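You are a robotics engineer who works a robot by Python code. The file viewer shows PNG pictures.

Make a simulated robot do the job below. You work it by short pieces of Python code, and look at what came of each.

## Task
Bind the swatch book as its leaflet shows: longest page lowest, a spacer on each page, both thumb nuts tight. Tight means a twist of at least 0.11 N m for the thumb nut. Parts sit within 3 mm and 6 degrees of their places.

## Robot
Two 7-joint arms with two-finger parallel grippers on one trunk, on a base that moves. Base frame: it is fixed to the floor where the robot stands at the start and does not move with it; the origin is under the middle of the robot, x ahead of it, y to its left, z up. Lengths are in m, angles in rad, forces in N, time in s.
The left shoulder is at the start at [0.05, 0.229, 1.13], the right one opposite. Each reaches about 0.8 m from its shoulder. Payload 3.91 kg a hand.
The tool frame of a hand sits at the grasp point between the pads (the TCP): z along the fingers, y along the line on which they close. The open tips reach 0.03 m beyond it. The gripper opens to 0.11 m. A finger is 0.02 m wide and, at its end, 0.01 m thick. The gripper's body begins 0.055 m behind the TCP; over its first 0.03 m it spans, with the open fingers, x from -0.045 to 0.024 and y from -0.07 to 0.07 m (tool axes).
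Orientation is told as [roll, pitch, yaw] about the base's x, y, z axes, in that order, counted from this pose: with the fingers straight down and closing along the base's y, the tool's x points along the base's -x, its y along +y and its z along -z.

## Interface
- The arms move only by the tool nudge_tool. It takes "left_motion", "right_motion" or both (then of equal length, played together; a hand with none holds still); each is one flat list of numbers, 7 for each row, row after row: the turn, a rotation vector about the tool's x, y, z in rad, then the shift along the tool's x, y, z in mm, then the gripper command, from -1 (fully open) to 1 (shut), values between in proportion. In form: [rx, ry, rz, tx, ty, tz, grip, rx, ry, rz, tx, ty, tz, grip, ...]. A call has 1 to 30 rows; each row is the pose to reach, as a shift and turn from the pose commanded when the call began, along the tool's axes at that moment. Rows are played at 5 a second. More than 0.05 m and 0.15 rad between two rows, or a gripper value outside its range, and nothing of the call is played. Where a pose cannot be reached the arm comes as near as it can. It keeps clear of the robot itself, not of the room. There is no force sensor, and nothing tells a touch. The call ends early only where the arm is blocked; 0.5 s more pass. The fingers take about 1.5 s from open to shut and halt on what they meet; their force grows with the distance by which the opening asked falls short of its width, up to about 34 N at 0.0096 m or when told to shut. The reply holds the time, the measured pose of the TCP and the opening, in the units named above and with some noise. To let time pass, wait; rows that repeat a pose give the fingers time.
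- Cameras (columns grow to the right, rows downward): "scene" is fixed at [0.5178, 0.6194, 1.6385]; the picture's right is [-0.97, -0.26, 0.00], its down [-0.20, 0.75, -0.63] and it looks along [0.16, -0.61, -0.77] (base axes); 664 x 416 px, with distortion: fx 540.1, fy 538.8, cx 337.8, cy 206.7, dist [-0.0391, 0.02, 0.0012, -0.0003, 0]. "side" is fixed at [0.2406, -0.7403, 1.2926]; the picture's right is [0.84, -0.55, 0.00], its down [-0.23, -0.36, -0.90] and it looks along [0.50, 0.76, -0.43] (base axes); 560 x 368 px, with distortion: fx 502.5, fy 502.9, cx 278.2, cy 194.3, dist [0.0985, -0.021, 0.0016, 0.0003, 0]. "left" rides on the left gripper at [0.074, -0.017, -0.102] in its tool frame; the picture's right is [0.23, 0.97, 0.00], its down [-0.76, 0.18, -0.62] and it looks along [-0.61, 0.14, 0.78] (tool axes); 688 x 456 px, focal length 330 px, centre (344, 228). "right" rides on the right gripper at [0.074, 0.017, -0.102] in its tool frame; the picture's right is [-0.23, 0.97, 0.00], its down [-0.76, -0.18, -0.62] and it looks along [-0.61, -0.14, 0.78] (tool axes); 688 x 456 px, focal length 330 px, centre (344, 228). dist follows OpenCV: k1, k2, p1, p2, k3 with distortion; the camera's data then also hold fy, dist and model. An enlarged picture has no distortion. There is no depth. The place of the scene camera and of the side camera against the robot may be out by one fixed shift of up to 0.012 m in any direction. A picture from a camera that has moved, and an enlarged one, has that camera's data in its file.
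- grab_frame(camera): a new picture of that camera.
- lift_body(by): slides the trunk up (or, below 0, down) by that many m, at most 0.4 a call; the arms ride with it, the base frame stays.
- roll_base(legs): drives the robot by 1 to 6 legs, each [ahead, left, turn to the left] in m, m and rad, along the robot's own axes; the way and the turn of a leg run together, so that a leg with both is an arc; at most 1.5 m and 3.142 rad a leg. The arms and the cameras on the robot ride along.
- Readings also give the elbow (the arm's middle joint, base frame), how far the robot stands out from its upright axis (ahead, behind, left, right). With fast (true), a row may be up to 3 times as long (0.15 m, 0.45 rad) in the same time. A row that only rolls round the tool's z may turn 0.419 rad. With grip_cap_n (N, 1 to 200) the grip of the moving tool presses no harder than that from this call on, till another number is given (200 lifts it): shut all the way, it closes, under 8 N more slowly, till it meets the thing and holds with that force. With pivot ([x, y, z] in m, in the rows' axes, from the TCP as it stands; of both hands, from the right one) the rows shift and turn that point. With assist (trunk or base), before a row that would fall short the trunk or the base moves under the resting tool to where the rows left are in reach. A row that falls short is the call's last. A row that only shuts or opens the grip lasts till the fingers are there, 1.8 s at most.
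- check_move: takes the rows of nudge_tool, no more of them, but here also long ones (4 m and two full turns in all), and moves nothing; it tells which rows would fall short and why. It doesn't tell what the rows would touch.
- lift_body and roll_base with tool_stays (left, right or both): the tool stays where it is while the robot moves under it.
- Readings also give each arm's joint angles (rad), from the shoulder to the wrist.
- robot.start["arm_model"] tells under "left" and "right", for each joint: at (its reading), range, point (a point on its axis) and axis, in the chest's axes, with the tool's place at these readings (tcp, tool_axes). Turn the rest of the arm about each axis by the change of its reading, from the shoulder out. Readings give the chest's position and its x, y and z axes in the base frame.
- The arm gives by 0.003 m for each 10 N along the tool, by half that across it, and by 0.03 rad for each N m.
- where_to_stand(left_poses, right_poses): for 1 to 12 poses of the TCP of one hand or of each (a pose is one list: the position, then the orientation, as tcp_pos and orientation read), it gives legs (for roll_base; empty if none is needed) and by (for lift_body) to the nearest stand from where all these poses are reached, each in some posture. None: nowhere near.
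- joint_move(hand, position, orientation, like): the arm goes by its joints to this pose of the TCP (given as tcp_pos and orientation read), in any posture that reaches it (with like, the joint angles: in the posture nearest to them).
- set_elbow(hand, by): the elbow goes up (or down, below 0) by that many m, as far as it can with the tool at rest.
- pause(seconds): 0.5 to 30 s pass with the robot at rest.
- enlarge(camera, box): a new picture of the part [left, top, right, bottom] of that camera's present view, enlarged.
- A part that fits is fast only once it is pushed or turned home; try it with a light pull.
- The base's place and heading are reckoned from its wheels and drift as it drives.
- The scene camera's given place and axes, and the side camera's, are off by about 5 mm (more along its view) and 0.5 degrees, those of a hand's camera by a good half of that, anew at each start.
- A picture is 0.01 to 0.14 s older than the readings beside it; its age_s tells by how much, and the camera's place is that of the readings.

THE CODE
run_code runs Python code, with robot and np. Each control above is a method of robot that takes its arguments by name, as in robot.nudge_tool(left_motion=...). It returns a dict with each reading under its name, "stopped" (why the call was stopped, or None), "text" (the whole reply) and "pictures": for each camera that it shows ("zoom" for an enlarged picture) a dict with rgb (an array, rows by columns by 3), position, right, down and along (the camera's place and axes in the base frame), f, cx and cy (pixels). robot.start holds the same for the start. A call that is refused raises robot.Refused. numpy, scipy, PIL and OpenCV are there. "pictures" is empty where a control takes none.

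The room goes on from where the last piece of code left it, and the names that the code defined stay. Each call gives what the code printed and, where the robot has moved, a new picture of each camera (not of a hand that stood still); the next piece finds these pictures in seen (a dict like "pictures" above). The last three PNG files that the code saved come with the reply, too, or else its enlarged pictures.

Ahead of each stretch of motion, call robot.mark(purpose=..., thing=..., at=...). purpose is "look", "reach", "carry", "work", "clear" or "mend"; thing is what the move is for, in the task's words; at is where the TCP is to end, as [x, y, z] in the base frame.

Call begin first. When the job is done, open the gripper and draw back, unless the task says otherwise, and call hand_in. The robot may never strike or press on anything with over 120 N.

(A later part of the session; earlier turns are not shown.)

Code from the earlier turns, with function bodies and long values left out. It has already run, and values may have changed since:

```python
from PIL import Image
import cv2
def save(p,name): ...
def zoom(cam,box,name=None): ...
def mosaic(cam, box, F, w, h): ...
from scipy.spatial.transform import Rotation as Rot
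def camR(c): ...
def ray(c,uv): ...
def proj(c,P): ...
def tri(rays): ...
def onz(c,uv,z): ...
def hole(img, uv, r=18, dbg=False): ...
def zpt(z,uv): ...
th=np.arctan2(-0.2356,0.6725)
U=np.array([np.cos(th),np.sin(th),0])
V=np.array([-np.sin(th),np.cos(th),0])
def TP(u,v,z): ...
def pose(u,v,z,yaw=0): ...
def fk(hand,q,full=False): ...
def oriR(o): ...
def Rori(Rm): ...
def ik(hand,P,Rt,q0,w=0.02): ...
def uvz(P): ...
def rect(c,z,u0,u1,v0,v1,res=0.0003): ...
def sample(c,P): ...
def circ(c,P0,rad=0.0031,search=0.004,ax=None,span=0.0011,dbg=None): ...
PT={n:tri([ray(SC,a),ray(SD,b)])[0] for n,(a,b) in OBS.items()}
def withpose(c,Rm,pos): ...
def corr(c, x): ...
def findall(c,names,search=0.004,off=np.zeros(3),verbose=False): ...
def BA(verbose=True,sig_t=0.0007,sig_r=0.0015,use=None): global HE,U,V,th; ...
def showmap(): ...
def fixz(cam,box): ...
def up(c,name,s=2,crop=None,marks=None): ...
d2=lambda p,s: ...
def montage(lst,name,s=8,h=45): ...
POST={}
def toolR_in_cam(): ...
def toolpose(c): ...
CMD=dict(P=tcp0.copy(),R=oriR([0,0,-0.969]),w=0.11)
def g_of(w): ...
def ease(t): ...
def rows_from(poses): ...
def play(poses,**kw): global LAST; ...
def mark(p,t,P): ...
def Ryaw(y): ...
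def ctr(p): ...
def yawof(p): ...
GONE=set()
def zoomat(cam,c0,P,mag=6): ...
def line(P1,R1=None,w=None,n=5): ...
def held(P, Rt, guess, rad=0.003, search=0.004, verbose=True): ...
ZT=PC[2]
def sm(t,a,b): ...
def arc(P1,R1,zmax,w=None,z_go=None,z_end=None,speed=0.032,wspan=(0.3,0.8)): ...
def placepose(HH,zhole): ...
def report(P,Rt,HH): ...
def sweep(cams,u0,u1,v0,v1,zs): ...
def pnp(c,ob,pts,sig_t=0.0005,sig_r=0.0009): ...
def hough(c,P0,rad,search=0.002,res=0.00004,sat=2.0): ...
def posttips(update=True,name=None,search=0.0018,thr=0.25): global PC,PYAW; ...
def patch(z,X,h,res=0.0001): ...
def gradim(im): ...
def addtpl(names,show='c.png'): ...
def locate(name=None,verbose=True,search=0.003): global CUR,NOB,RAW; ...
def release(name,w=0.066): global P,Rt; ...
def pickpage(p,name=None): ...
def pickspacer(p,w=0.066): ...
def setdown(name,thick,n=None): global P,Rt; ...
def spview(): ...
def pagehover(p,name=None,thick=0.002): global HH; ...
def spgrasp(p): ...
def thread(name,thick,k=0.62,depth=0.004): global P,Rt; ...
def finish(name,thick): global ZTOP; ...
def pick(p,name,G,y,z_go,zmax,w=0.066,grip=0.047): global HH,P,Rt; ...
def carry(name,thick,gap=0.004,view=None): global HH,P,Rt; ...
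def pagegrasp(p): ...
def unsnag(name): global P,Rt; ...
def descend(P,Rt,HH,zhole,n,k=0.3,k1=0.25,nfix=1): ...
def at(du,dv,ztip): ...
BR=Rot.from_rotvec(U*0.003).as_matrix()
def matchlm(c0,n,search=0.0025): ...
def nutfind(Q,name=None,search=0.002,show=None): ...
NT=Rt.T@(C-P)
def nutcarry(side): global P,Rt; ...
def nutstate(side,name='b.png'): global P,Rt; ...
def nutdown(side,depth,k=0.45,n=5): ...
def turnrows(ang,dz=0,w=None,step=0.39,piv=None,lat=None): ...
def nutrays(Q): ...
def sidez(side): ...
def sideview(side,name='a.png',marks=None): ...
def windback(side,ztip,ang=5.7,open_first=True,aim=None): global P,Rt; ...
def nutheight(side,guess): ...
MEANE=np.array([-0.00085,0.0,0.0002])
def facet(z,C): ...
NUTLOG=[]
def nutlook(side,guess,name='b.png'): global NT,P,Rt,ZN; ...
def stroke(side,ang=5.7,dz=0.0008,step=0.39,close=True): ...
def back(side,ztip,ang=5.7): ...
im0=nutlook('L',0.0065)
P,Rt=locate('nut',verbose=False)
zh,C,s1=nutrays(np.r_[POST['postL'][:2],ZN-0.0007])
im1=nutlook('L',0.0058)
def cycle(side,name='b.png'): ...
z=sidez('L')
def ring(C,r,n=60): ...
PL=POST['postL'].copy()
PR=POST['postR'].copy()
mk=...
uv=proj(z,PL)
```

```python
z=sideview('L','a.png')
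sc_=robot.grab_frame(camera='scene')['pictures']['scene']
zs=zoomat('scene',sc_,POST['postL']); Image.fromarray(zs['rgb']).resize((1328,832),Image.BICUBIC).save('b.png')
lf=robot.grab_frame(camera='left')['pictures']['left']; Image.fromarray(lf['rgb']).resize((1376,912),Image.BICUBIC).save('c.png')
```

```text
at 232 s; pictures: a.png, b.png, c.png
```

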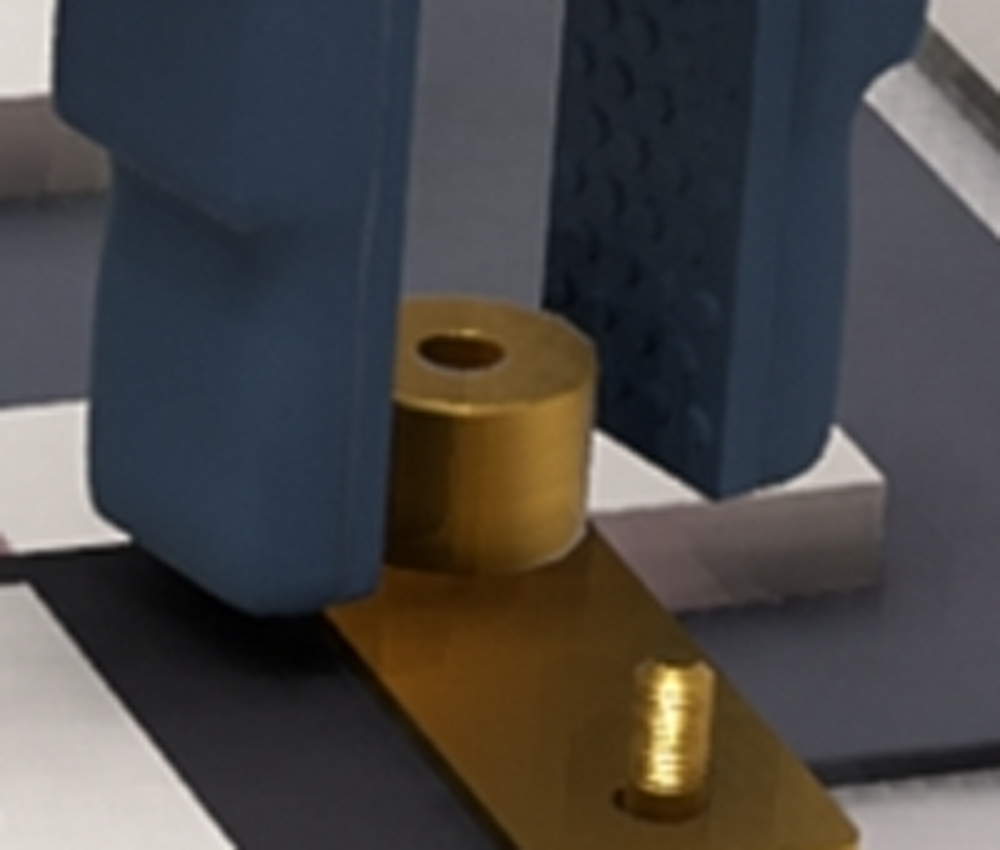

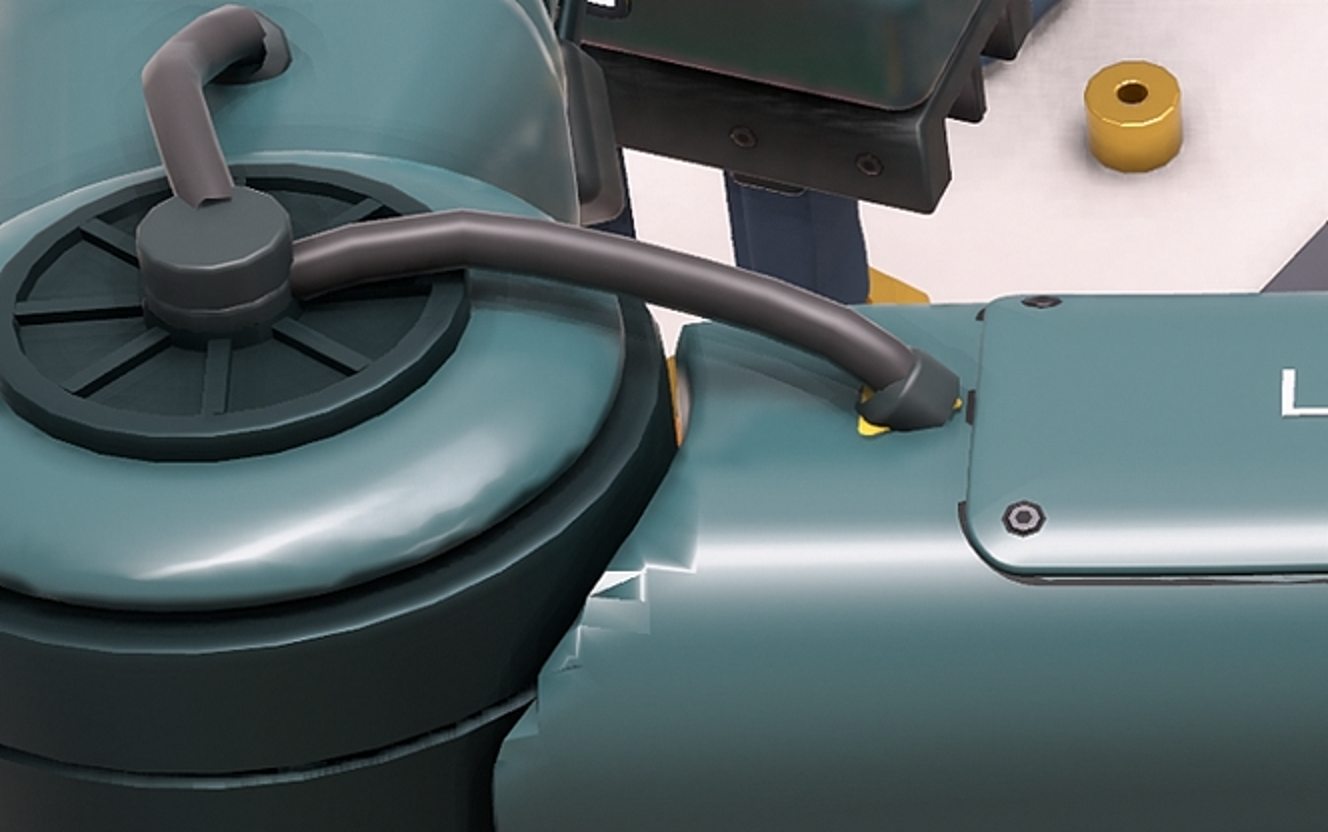

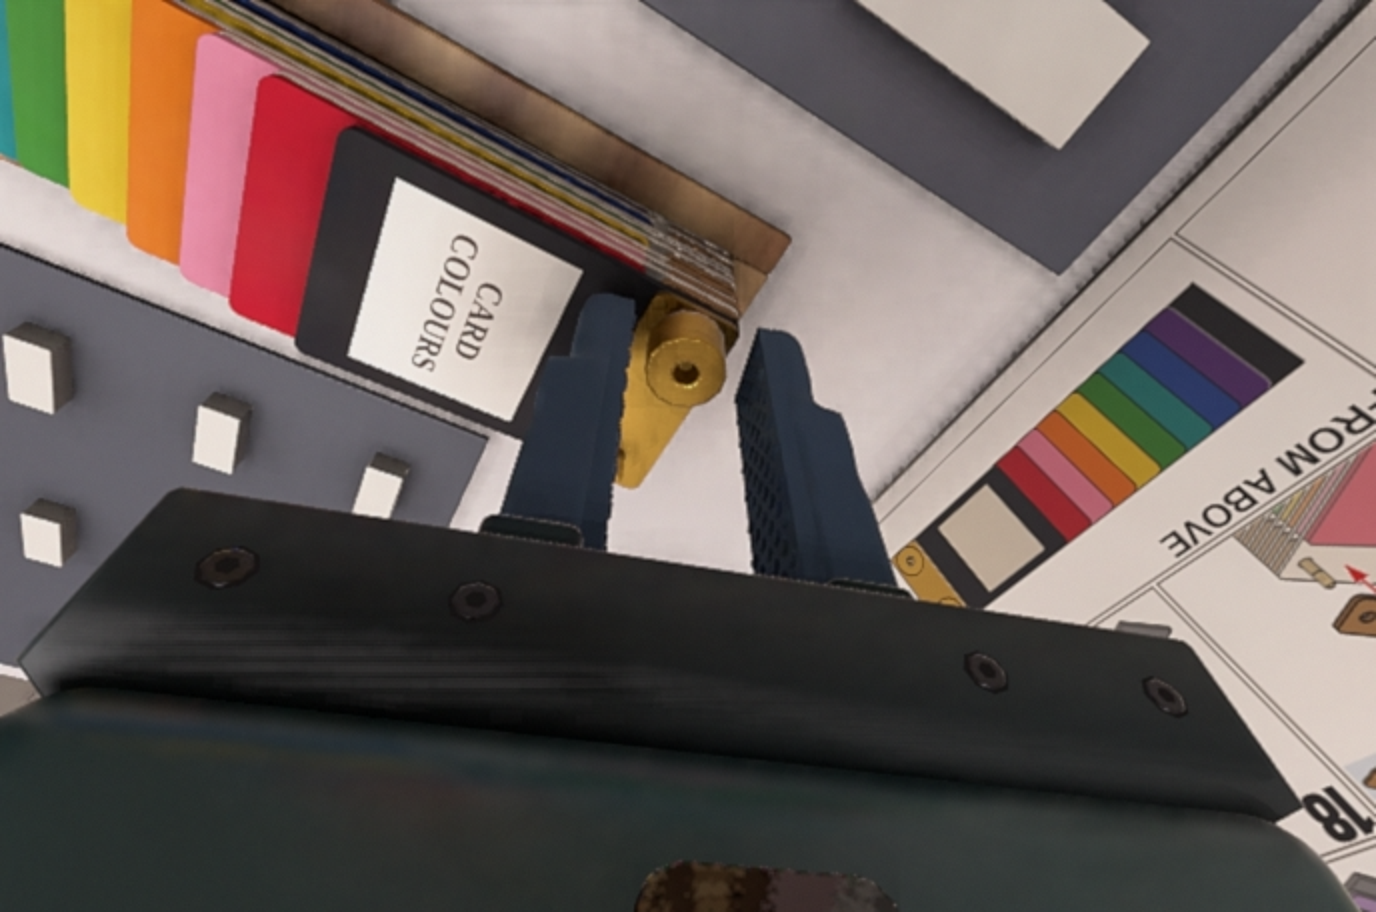

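```python
def lasttwist(side,ang,cap=22,step=0.28,dz=0.0):
    piv=np.array([NT[0],0,0]); T=POST['post'+side]-TP(*MEANE); lat=T-(CMD['P']+CMD['R']@piv); lat[2]=0
    ps=turnrows(ang,dz=dz,w=0.0,step=step,piv=piv)
    ps=[(p_+lat*min(1,(i+1)/3),R_,w_) for i,(p_,R_,w_) in enumerate(ps)]
    ps=[(CMD['P'],CMD['R'],0.0)]+ps
    mark('work','thumb nut',ps[-1][0]); return play(ps,grip_cap_n=cap)
rv=Rot.from_matrix(CMD['R'].T@(BR@Ryaw(th+np.pi))).as_rotvec(); print(rv)
r=lasttwist('L',rv[2])
P,Rt=locate('nut')
zh,C,s1=nutrays(np.r_[POST['postL'][:2],ZN]); print(uvz(C-POST['postL'])*1000,s1,facet(zh,C))
im,ok=patch(zh,C,0.012,res=0.00004); Image.fromarray(im.astype(np.uint8)).save('b.png')
z=sideview('L','a.png')
```

```text
[0.   0.   1.85]
t 234.6 rows 9 stopped None read-cmd [-2.4  1.2 -0.7] rot [-3. -3.  6.] w 0.0166 q [1.59, 1.339, -1.768, 1.726, -1.597, 1.395, 1.042] chest z 1.1288
seen ['crL', 'crR', 'n2'] max res 0.06 x-XP [ 0.3 -0.  -0.6 -0.  -0.7  0.4] 
 true-cmd [-1.19  0.04 -0.09] rot [-2.4 -0.9  5.2]
[-0.75    0.05    3.8836] 0.6927306056022644 (14.5, 0.2404106417569512)
at 235 s; pictures: scene, left, side, b.png, a.png
```

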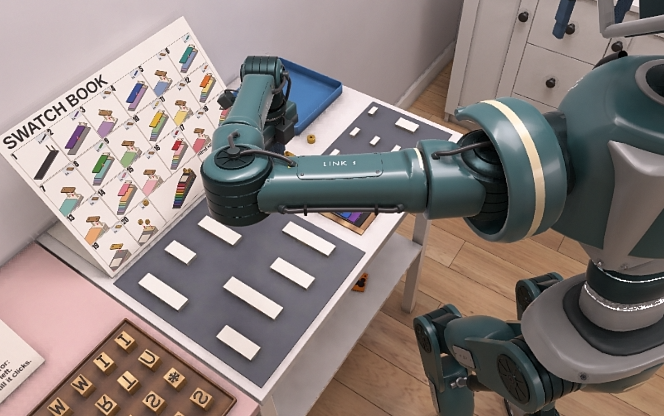

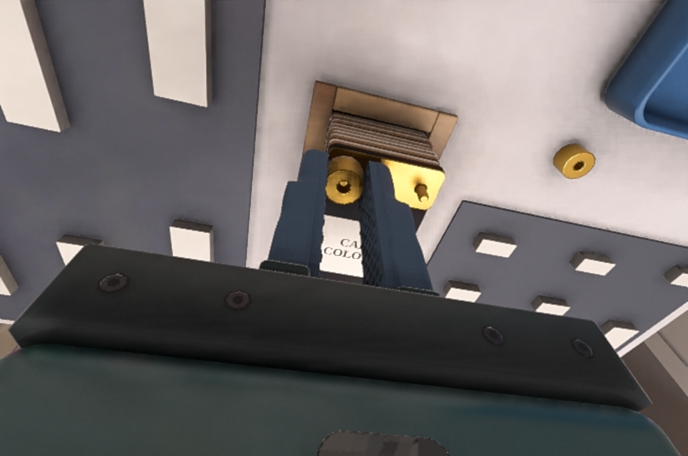

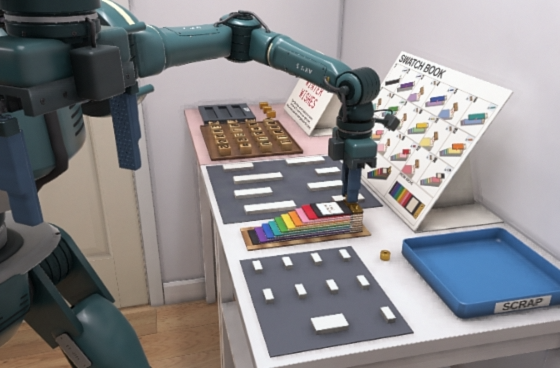

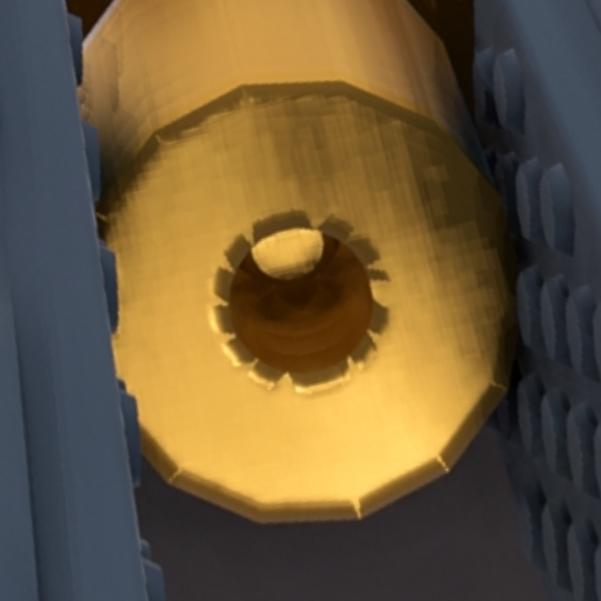

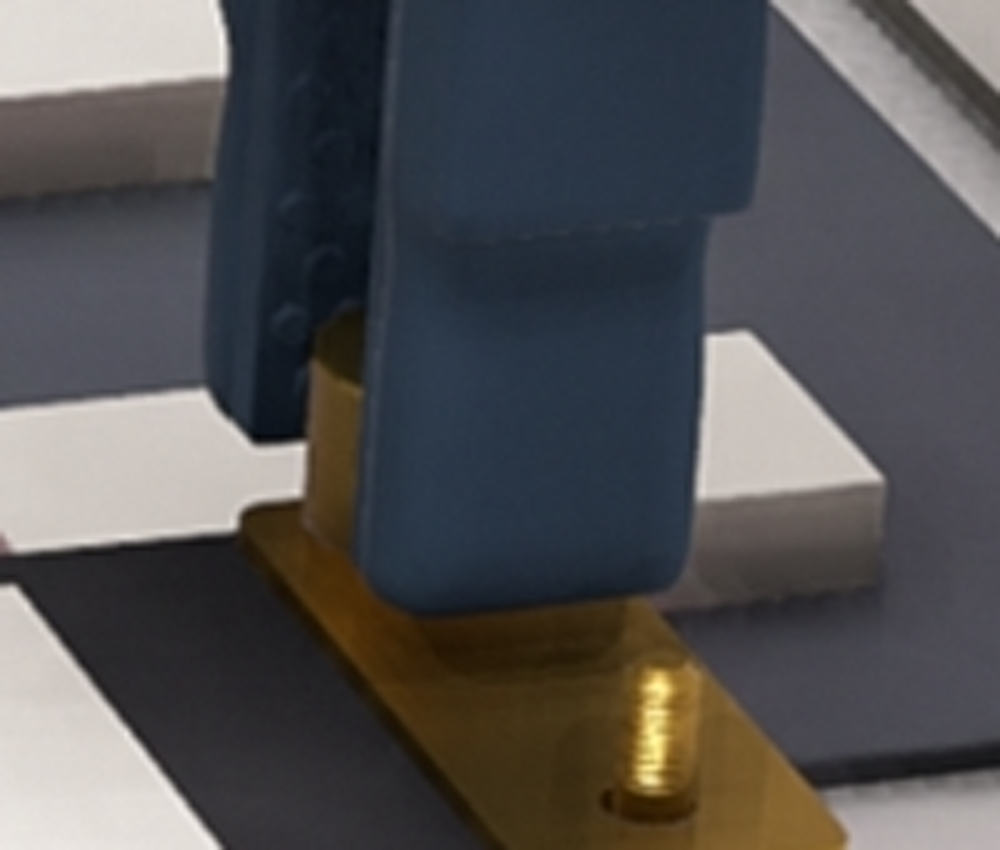

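```python
out=[]
for k in range(3):
    P,Rt=locate('nut',verbose=False)
    zh,C,s1=nutrays(np.r_[POST['postL'][:2],ZN])
    Qt,st=hough(zh,np.r_[C[:2],ZT],0.0015,0.0006,res=0.00003)
    zr=corr(zoomat('left',CUR,POST['postR']),CUR['x']); QR,sr=hough(zr,POST['postR'],0.0015,0.0018)
    o=np.array(zh['position']); d=C-o; t=((Qt-o)[:2]@d[:2])/(d[:2]@d[:2]); X=o+d*t
    print('tipL',(uvz(Qt)*1000).round(2),round(st,2),'tipR',(uvz(QR)*1000).round(2),round(sr,2),'nut centre',(uvz(C)*1000).round(2),'nut top above tip',round((X[2]-ZT)*1000,2),'phase',facet(zh,C),'rot',(uvz(Rot.from_matrix(Rt@CMD['R'].T).as_rotvec())*1000).round(1))
print(uvz(POST['postL'])*1000,uvz(POST['postR'])*1000)
im=zh['rgb'].copy()
for a in np.linspace(0,2*np.pi,16,endpoint=False):
    cv2.circle(im,tuple(int(round(t)) for t in proj(zh,Qt+0.0015*(np.cos(a)*U+np.sin(a)*V))),1,(255,0,0),-1)
    cv2.circle(im,tuple(int(round(t)) for t in proj(zh,C+0.00288*(np.cos(a)*U+np.sin(a)*V))),1,(0,0,255),-1)
Image.fromarray(cv2.resize(im,None,fx=2,fy=2,interpolation=cv2.INTER_CUBIC)).save('a.png')
```

```text
tipL [814.77 199.05 859.21] 0.64 tipR [814.87 161.08 859.21] 0.92 nut centre [814.8  199.05 863.09] nut top above tip 3.84 phase (14.5, 0.24020342606857964) rot [-2.4 -0.9  5.2]
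tipL [814.77 199.05 859.21] 0.64 tipR [814.87 161.08 859.21] 0.92 nut centre [814.8  199.05 863.09] nut top above tip 3.84 phase (14.5, 0.24433370717266656) rot [-2.4 -0.9  5.2]
tipL [814.74 199.05 859.21] 0.63 tipR [814.87 161.08 859.21] 0.92 nut centre [814.8  199.05 863.09] nut top above tip 3.79 phase (14.5, 0.23564986482007952) rot [-2.4 -0.9  5.2]
[815.5513 199.     859.2089] [815.6287 161.     859.2089]
at 235 s; pictures: a.png
```

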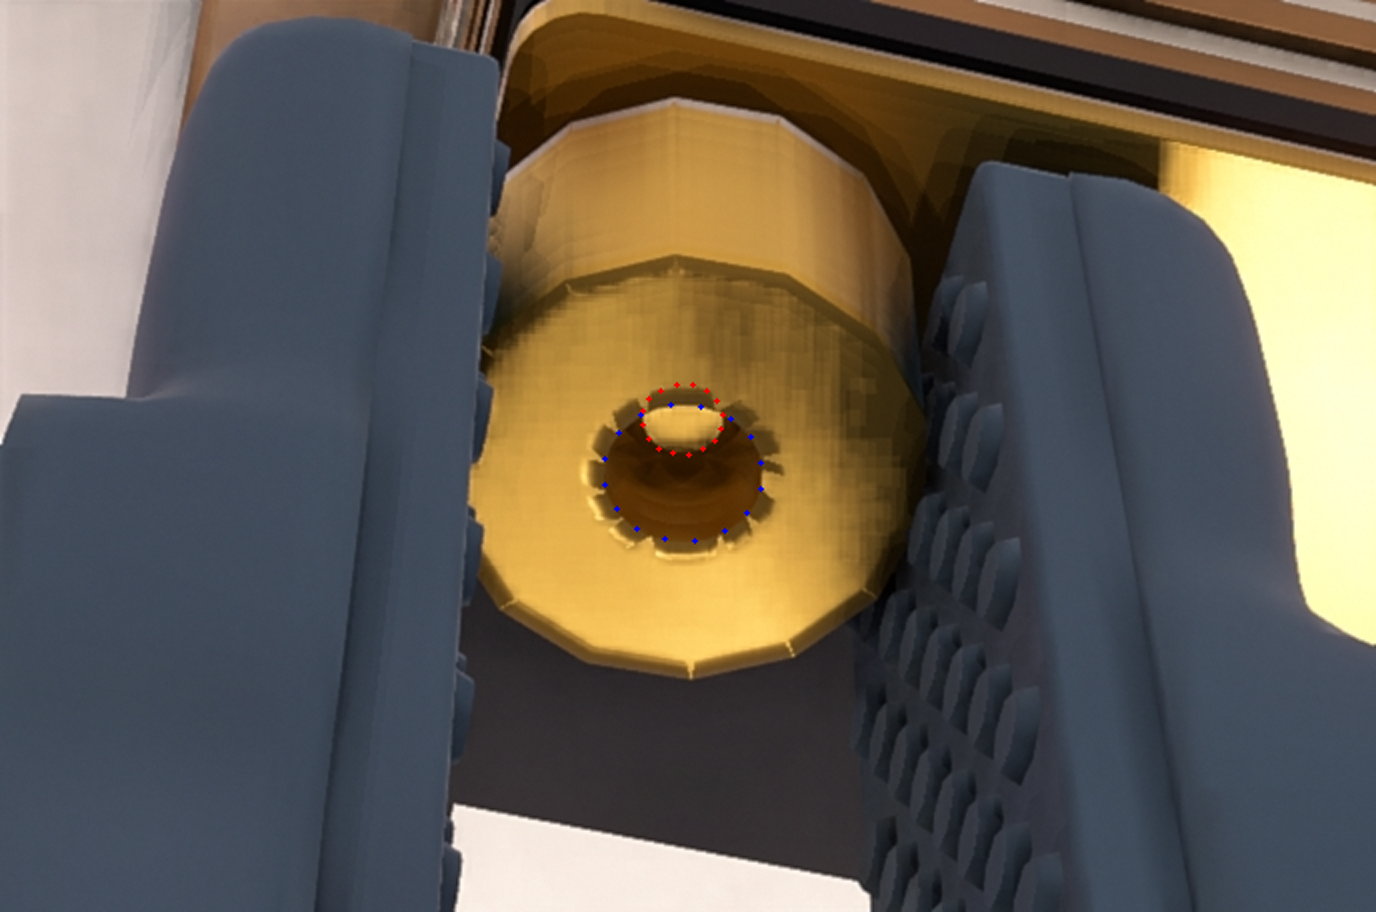

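```python
Rw=Ryaw(th+np.pi)
G=PT['nut2'].copy(); G[2]=0.8348; G=G-TP(*MEANE)
w_keep=CMD['w']; CMD['w']=0.028
ps=arc(G,BR@Rw,0.906,w=0.030,z_go=0.898,z_end=0.862,speed=0.028)
CMD['w']=w_keep
ps=[(CMD['P'],CMD['R'],0.028)]+ps
for p_ in ps: print((uvz(p_[0])*1000).round(0),end=' ')
print(robot.check_move(left_motion=rows_from(ps))['text'][:300])
```

```text
[816. 199. 883.] [816. 199. 893.] [817. 189. 906.] [820. 166. 906.] [823. 134. 905.] [827. 102. 896.] [830.  75. 882.] [831.  61. 866.] [831.  61. 851.] [831.  61. 839.] [831.  61. 835.] every row is in reach
at 235 s; pictures: scene, side
```

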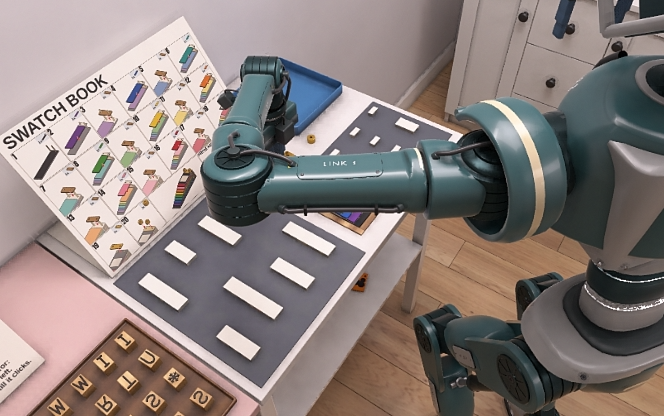

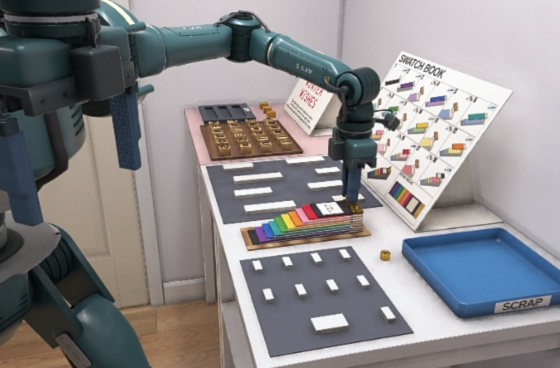

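```python
w_keep=CMD['w']; CMD['w']=0.028
ps=arc(G,BR@Rw,0.908,w=0.030,z_go=0.904,z_end=0.862,speed=0.028)
CMD['w']=w_keep
ps=[(CMD['P'],CMD['R'],0.028)]+ps
for p_ in ps: print((uvz(p_[0])*1000).round(0),end=' ')
mark('reach','thumb nut',G); play(ps,grip_cap_n=16)
P,Rt=locate('nut2')
zh,C,s1=nutrays(PT['nut2']); print('nut2',(uvz(C)*1000).round(2),'in tool',(Rt.T@(C-P)*1000).round(2),s1)
z=sideview('L','a.png')
```

```text
[816. 199. 883.] [816. 199. 894.] [817. 193. 908.] [819. 171. 908.] [823. 140. 907.] [826. 106. 898.] [829.  78. 884.] [831.  62. 867.] [831.  61. 851.] [831.  61. 839.] [831.  61. 835.] t 237.6 rows 11 stopped None read-cmd [-1.3 -0.1  0.4] rot [ 1.  2. -6.] w 0.0297 q [1.522, 0.894, -1.822, 1.414, -1.555, 1.285, 1.166] chest z 1.125
seen [] max res None x-XP [0. 0. 0. 0. 0. 0.] 
 true-cmd [-0.09 -0.24 -0.09] rot [-1.8  1.5 -5.4]
nut2 [830.63  60.24 812.  ] in tool [-0.53  0.14 22.51] 0.5127911567687988
at 238 s; pictures: scene, left, side, a.png
```

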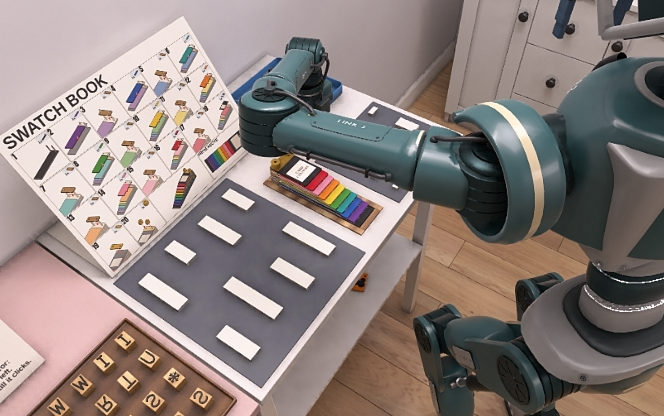

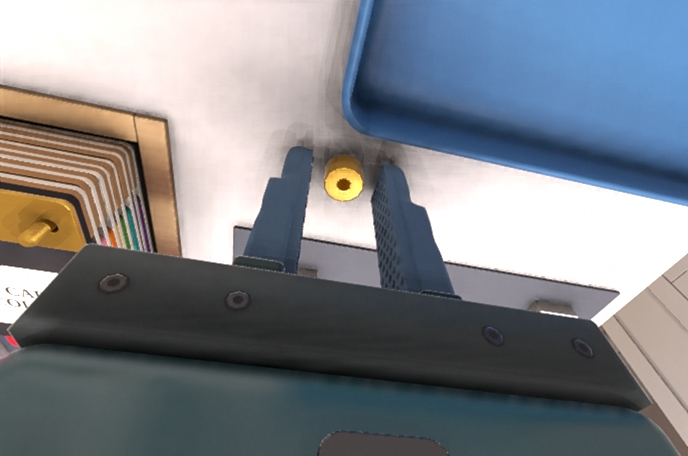

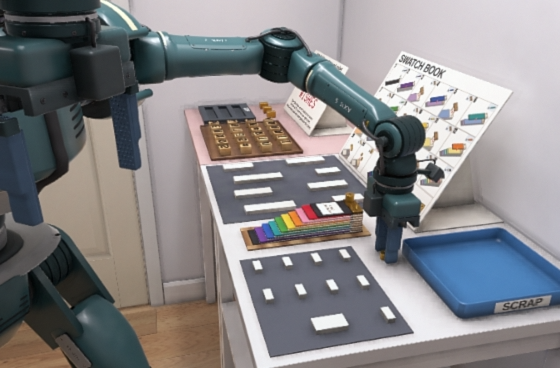

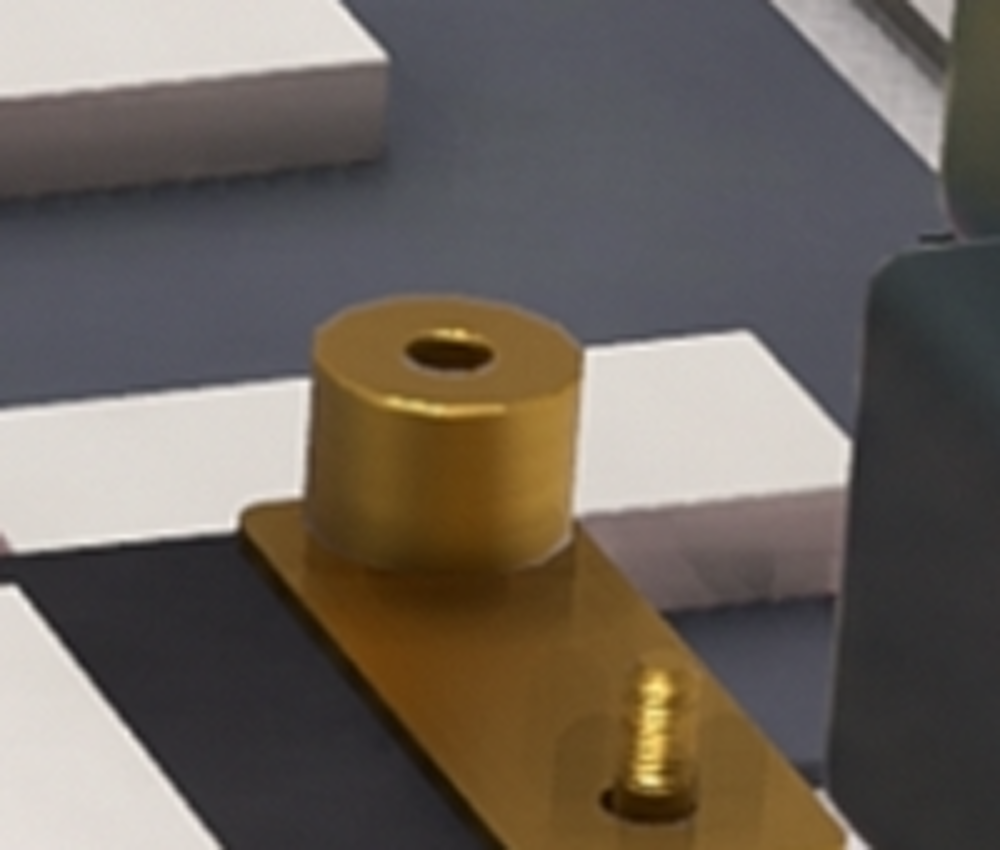

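```python
POST['postL']=TP(0.81478,0.19905,ZT); POST['postR']=TP(0.81487,0.16106,ZT); PC=(POST['postL']+POST['postR'])/2
print(uvz(POST['postR'])*1000)
NT=Rt.T@(C-P); NT[1]=-0.0004; print(NT)
GONE.add('n2')
def nutcarry(side):
    Rw=Ryaw(th+np.pi); Pp=POST['post'+side]+[0,0,0.012+0.0028]-Rw@NT-TP(-0.0007,0.0004,0.0004)
    ps=arc(Pp+[0,0,0.003],BR@Rw,Pp[2]+0.012,z_go=CMD['P'][2]+0.036,z_end=Pp[2]+0.010,speed=0.024)
    ps[-1]=(Pp+[0,0,0.0018],ps[-1][1],ps[-1][2]); ps.append((Pp,ps[-1][1],ps[-1][2]))
    for p_ in ps: print((uvz(p_[0])*1000).round(0),end=' ')
    return ps
def nutdown(side,depth,k=0.45,n=5):
    e=uvz(P-CMD['P']); ef=(1-k)*MEANE+k*e; N_=CMD['P']+TP(*ef)+Rt@NT
    d=POST['post'+side]+[0,0,0.012-depth]-N_; print('move',uvz(d)*1000)
    return [(CMD['P']+d*np.array([1,1,ease(i/n)]),CMD['R'],CMD['w']) for i in range(1,n+1)]
wk=CMD['w']; CMD['w']=0.0; ps=nutcarry('R'); CMD['w']=wk
print(); print(nutheight('L',0.0038))
zs_=sidez('R'); uv=proj(zs_,POST['postR']); up(zs_,'a.png',5,crop=(uv[0]-90,uv[1]-80,uv[0]+110,uv[1]+90),marks=[uv])
```

```text
[814.87   161.06   859.2089]
[-0.0005 -0.0004  0.0225]
[831.  61. 842.] [831.  61. 859.] [830.  67. 880.] [827.  89. 899.] [822. 119. 908.] [818. 145. 908.] [816. 160. 907.] [816. 160. 902.] [816. 160. 898.] [816. 160. 896.] 
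nut top above post tip 3.76 underside above plate 1.47 sideways 0.03 inl 0.79
0.8629711895969574
at 238 s; pictures: a.png
```

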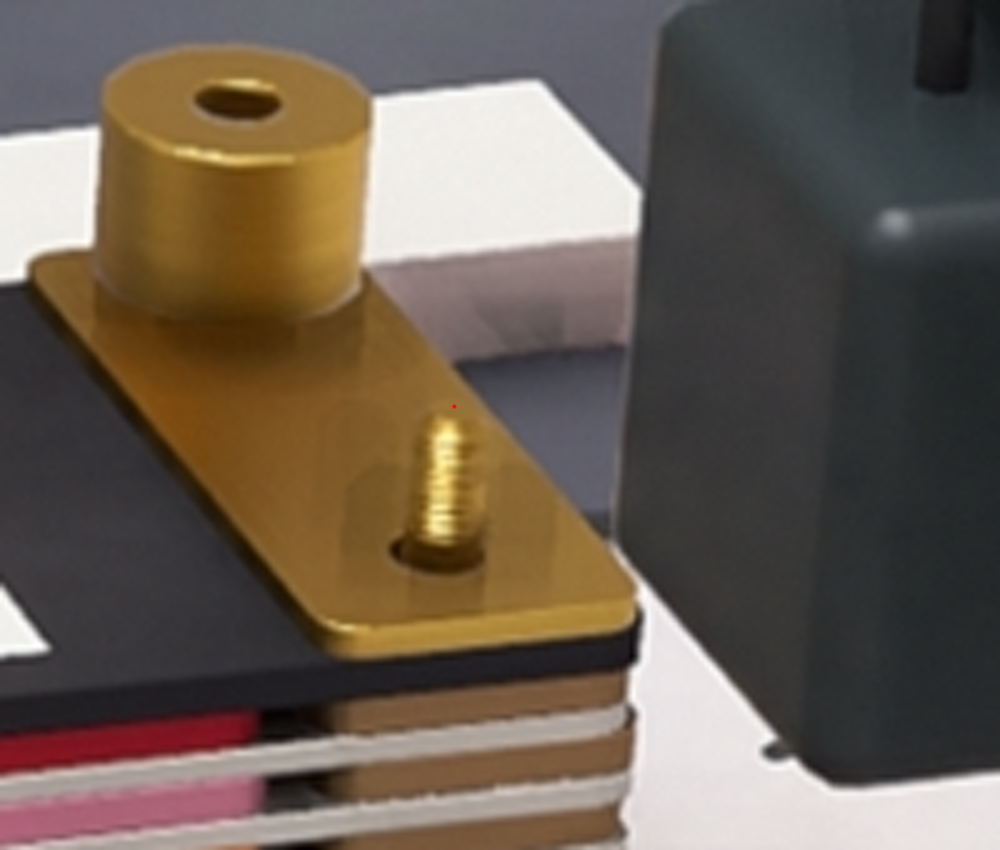

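```python
ps2=[(CMD['P'],CMD['R'],0.0)]+ps
mark('carry','thumb nut',ps2[-1][0]); play(ps2,grip_cap_n=16)
nutstate('R')
zh,C1,s1=nutrays(np.r_[POST['postL'][:2],0.86297]); print('nut 1 centre',(uvz(C1)*1000).round(2),s1,facet(zh,C1))
z=sideview('R','a.png')
```

```text
t 240.9 rows 11 stopped None read-cmd [-1.   1.1 -1.6] rot [3. 0. 2.] w 0.0167 q [1.637, 1.237, -1.778, 1.695, -1.567, 1.429, 1.107] chest z 1.125
seen ['crL', 'crR'] max res 0.13 x-XP [-0.4 -0.3  0.2 -0.3  1.8 -0.6] 
 true-cmd [-0.52  1.04  0.77] rot [-1.8  2.8  4.2]
nut top - post tip (as held) [ 0.11  0.66 15.17]
nut seen in tool [-1.33  0.1  22.51] 0.62
nut 1 centre [814.93 199.3  862.97] 0.6458485722541809 (15.75, 0.3885924304520017)
at 241 s; pictures: scene, left, side, b.png, a.png
```

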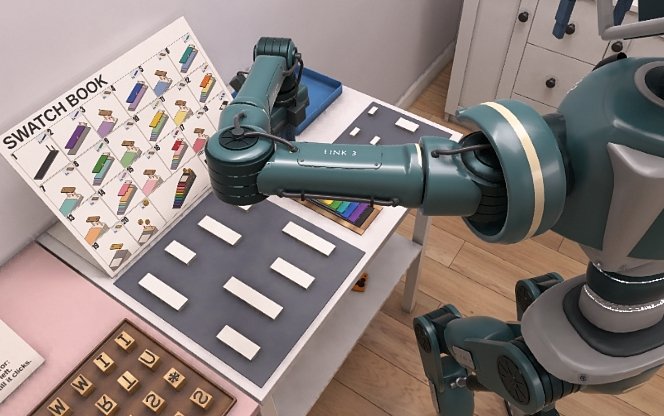

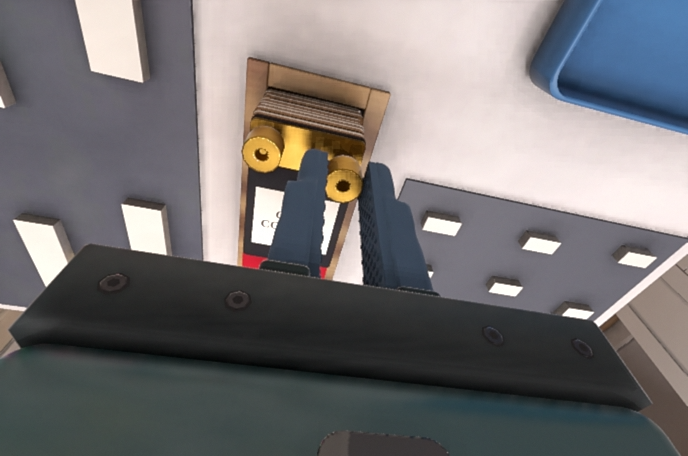

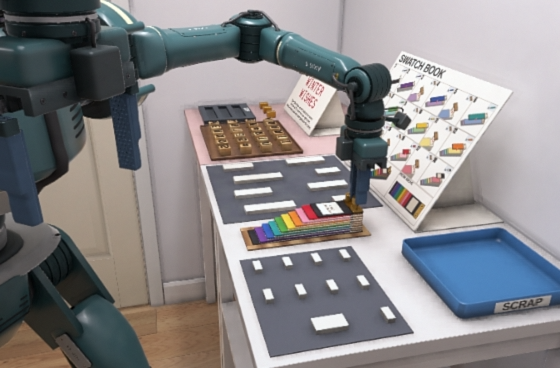

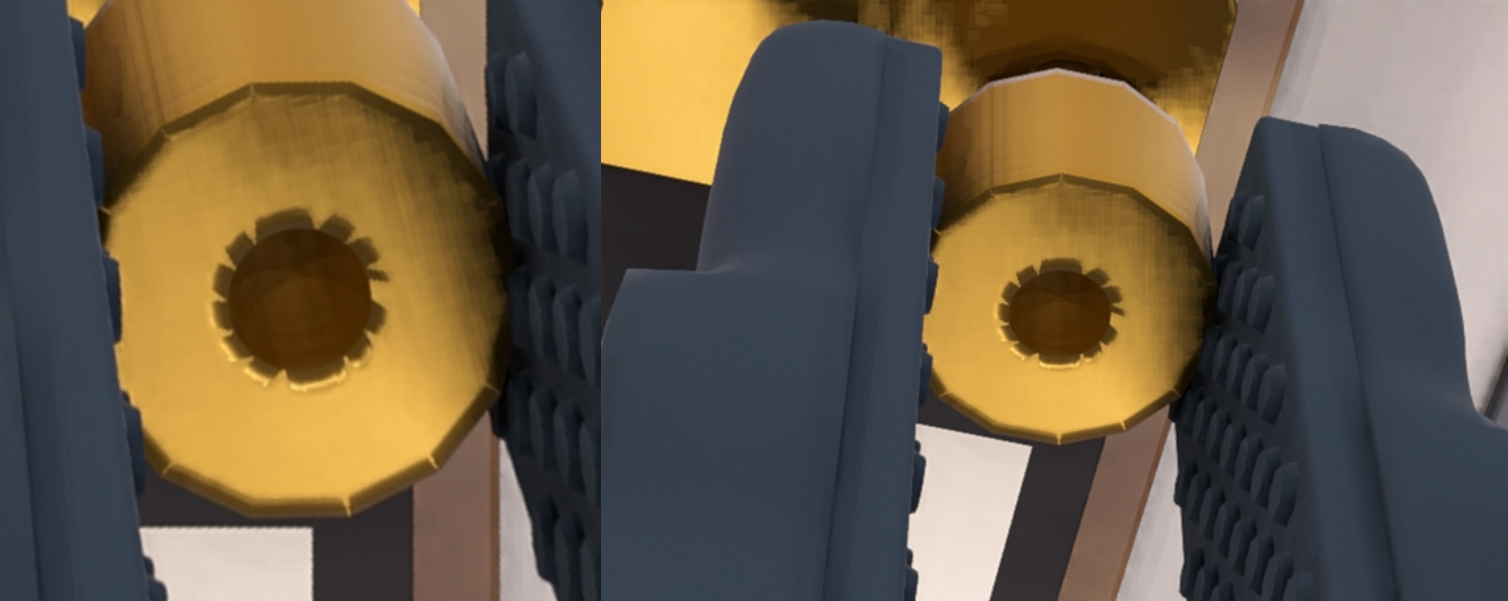

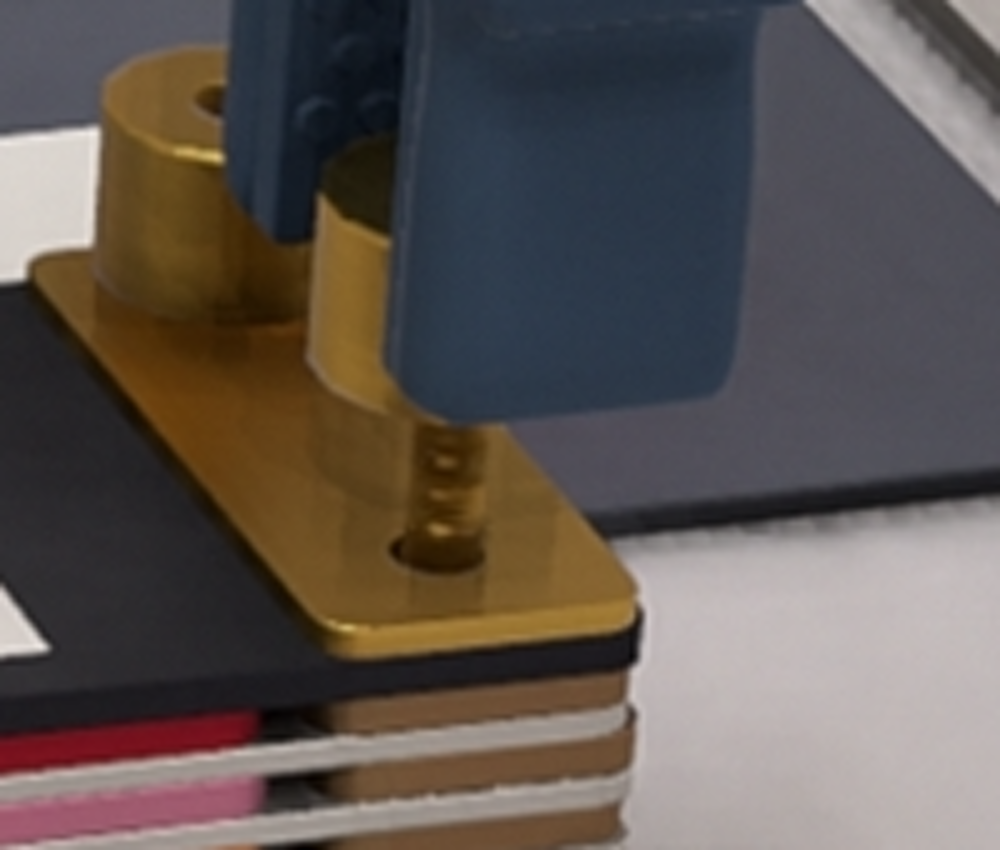

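```python
zh,C,s1=nutrays(P+Rt@NT); print('nut2 centre',(uvz(C)*1000).round(2),s1)
an=np.linspace(0,2*np.pi,24,endpoint=False)
ring=lambda Cc,r:[Cc+r*(np.cos(a)*U+np.sin(a)*V) for a in an]
mk=ring(C,0.0089)+ring(C-[0,0,0.012],0.0089)+ring(C1,0.0089)+ring(C1-[0,0,0.012],0.0089)+ring(POST['postR']-[0,0,0.006],0.0024)
z=sidez('R'); uv=proj(z,POST['postR']); up(z,'a.png',7,crop=(uv[0]-80,uv[1]-80,uv[0]+70,uv[1]+50),marks=[proj(z,m) for m in mk])
im=zh['rgb'].copy(); im=cv2.resize(im,None,fx=2,fy=2,interpolation=cv2.INTER_CUBIC)
for m in ring(C,0.0089)+ring(C-[0,0,0.012],0.0089): 
    q=proj(zh,m); cv2.circle(im,(int(round(q[0]*2+0.5)),int(round(q[1]*2+0.5))),2,(255,0,0),-1)
Image.fromarray(im).save('b.png')
```

```text
nut2 centre [814.18 161.22 874.38] 0.619817316532135
at 241 s; pictures: a.png, b.png
```

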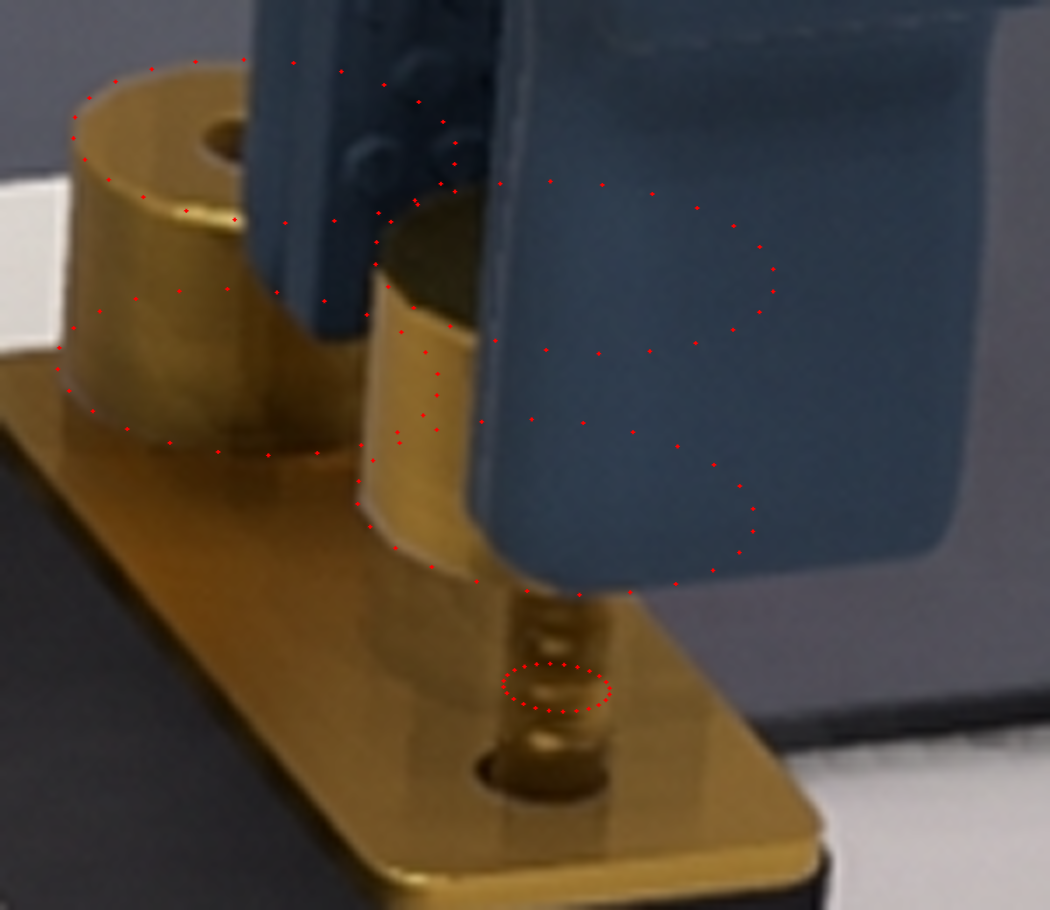

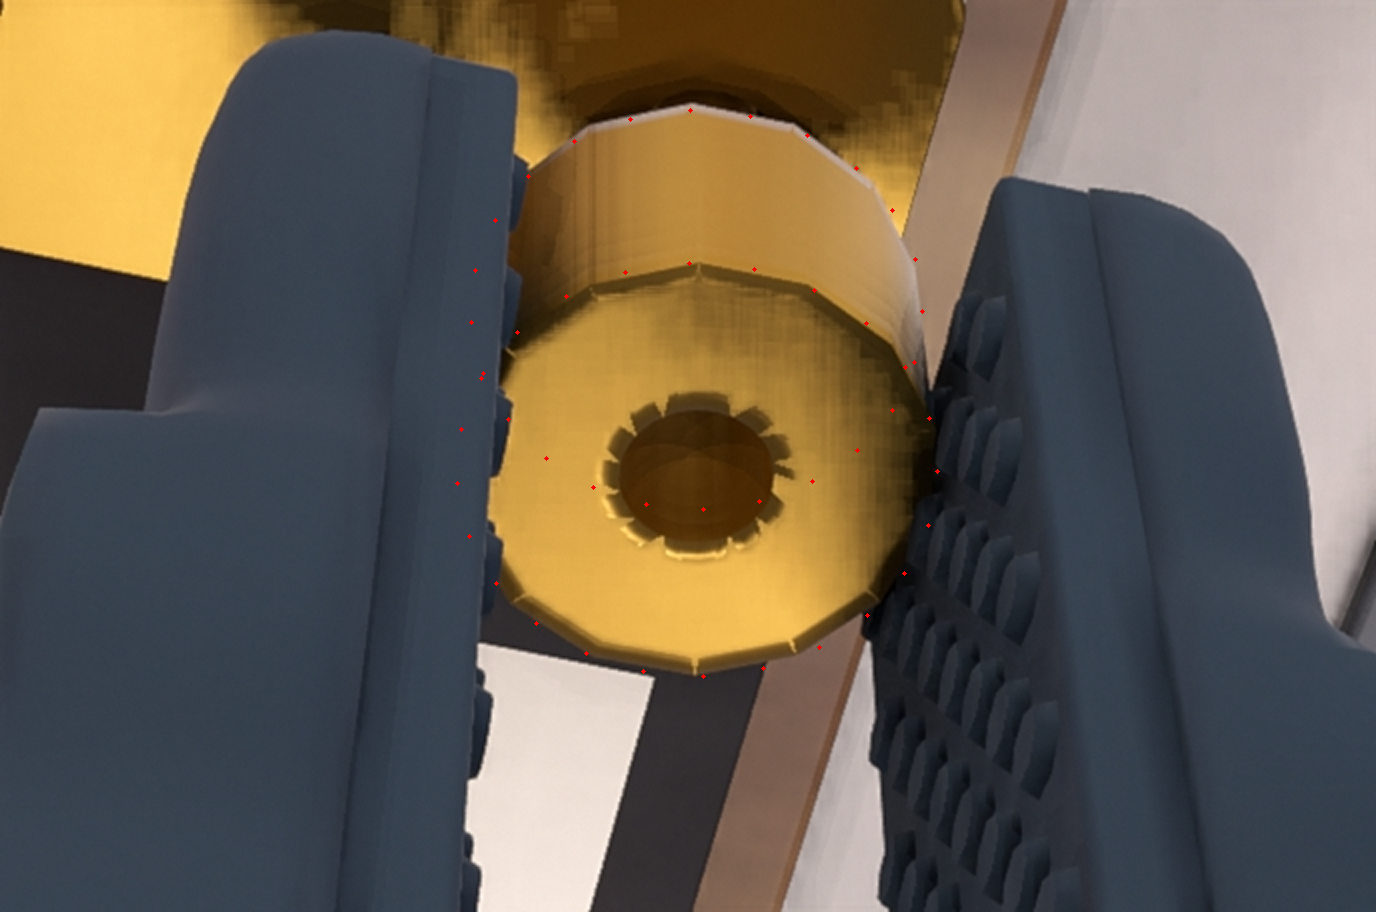

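```python
NT=Rt.T@(C-P)
POST['postL']=POST['postL']+TP(0.00008,0.00012,0); POST['postR']=POST['postR']+TP(0.00008,0.00012,0)
ps=nutdown('R',0.0052)
mark('carry','thumb nut',ps[-1][0]); play(ps)
nutstate('R')
z=sideview('R','a.png')
```

```text
move [ 0.947   0.5288 -8.057 ]
t 242.1 rows 5 stopped None read-cmd [-2.5 -0.9  1.1] rot [-1.  3.  4.] w 0.0167 q [1.623, 1.232, -1.782, 1.691, -1.573, 1.41, 1.107] chest z 1.125
seen ['crL', 'crR'] max res 0.04 x-XP [-0.   0.3  0.3  0.6 -0.1  0.2] 
 true-cmd [-1.31 -0.09  1.01] rot [-1.9  2.3  3.1]
nut top - post tip (as held) [-0.6  -0.56  7.36]
nut seen in tool [-1.13 -0.   22.51] 0.66
at 242 s; pictures: scene, left, side, b.png, a.png
```

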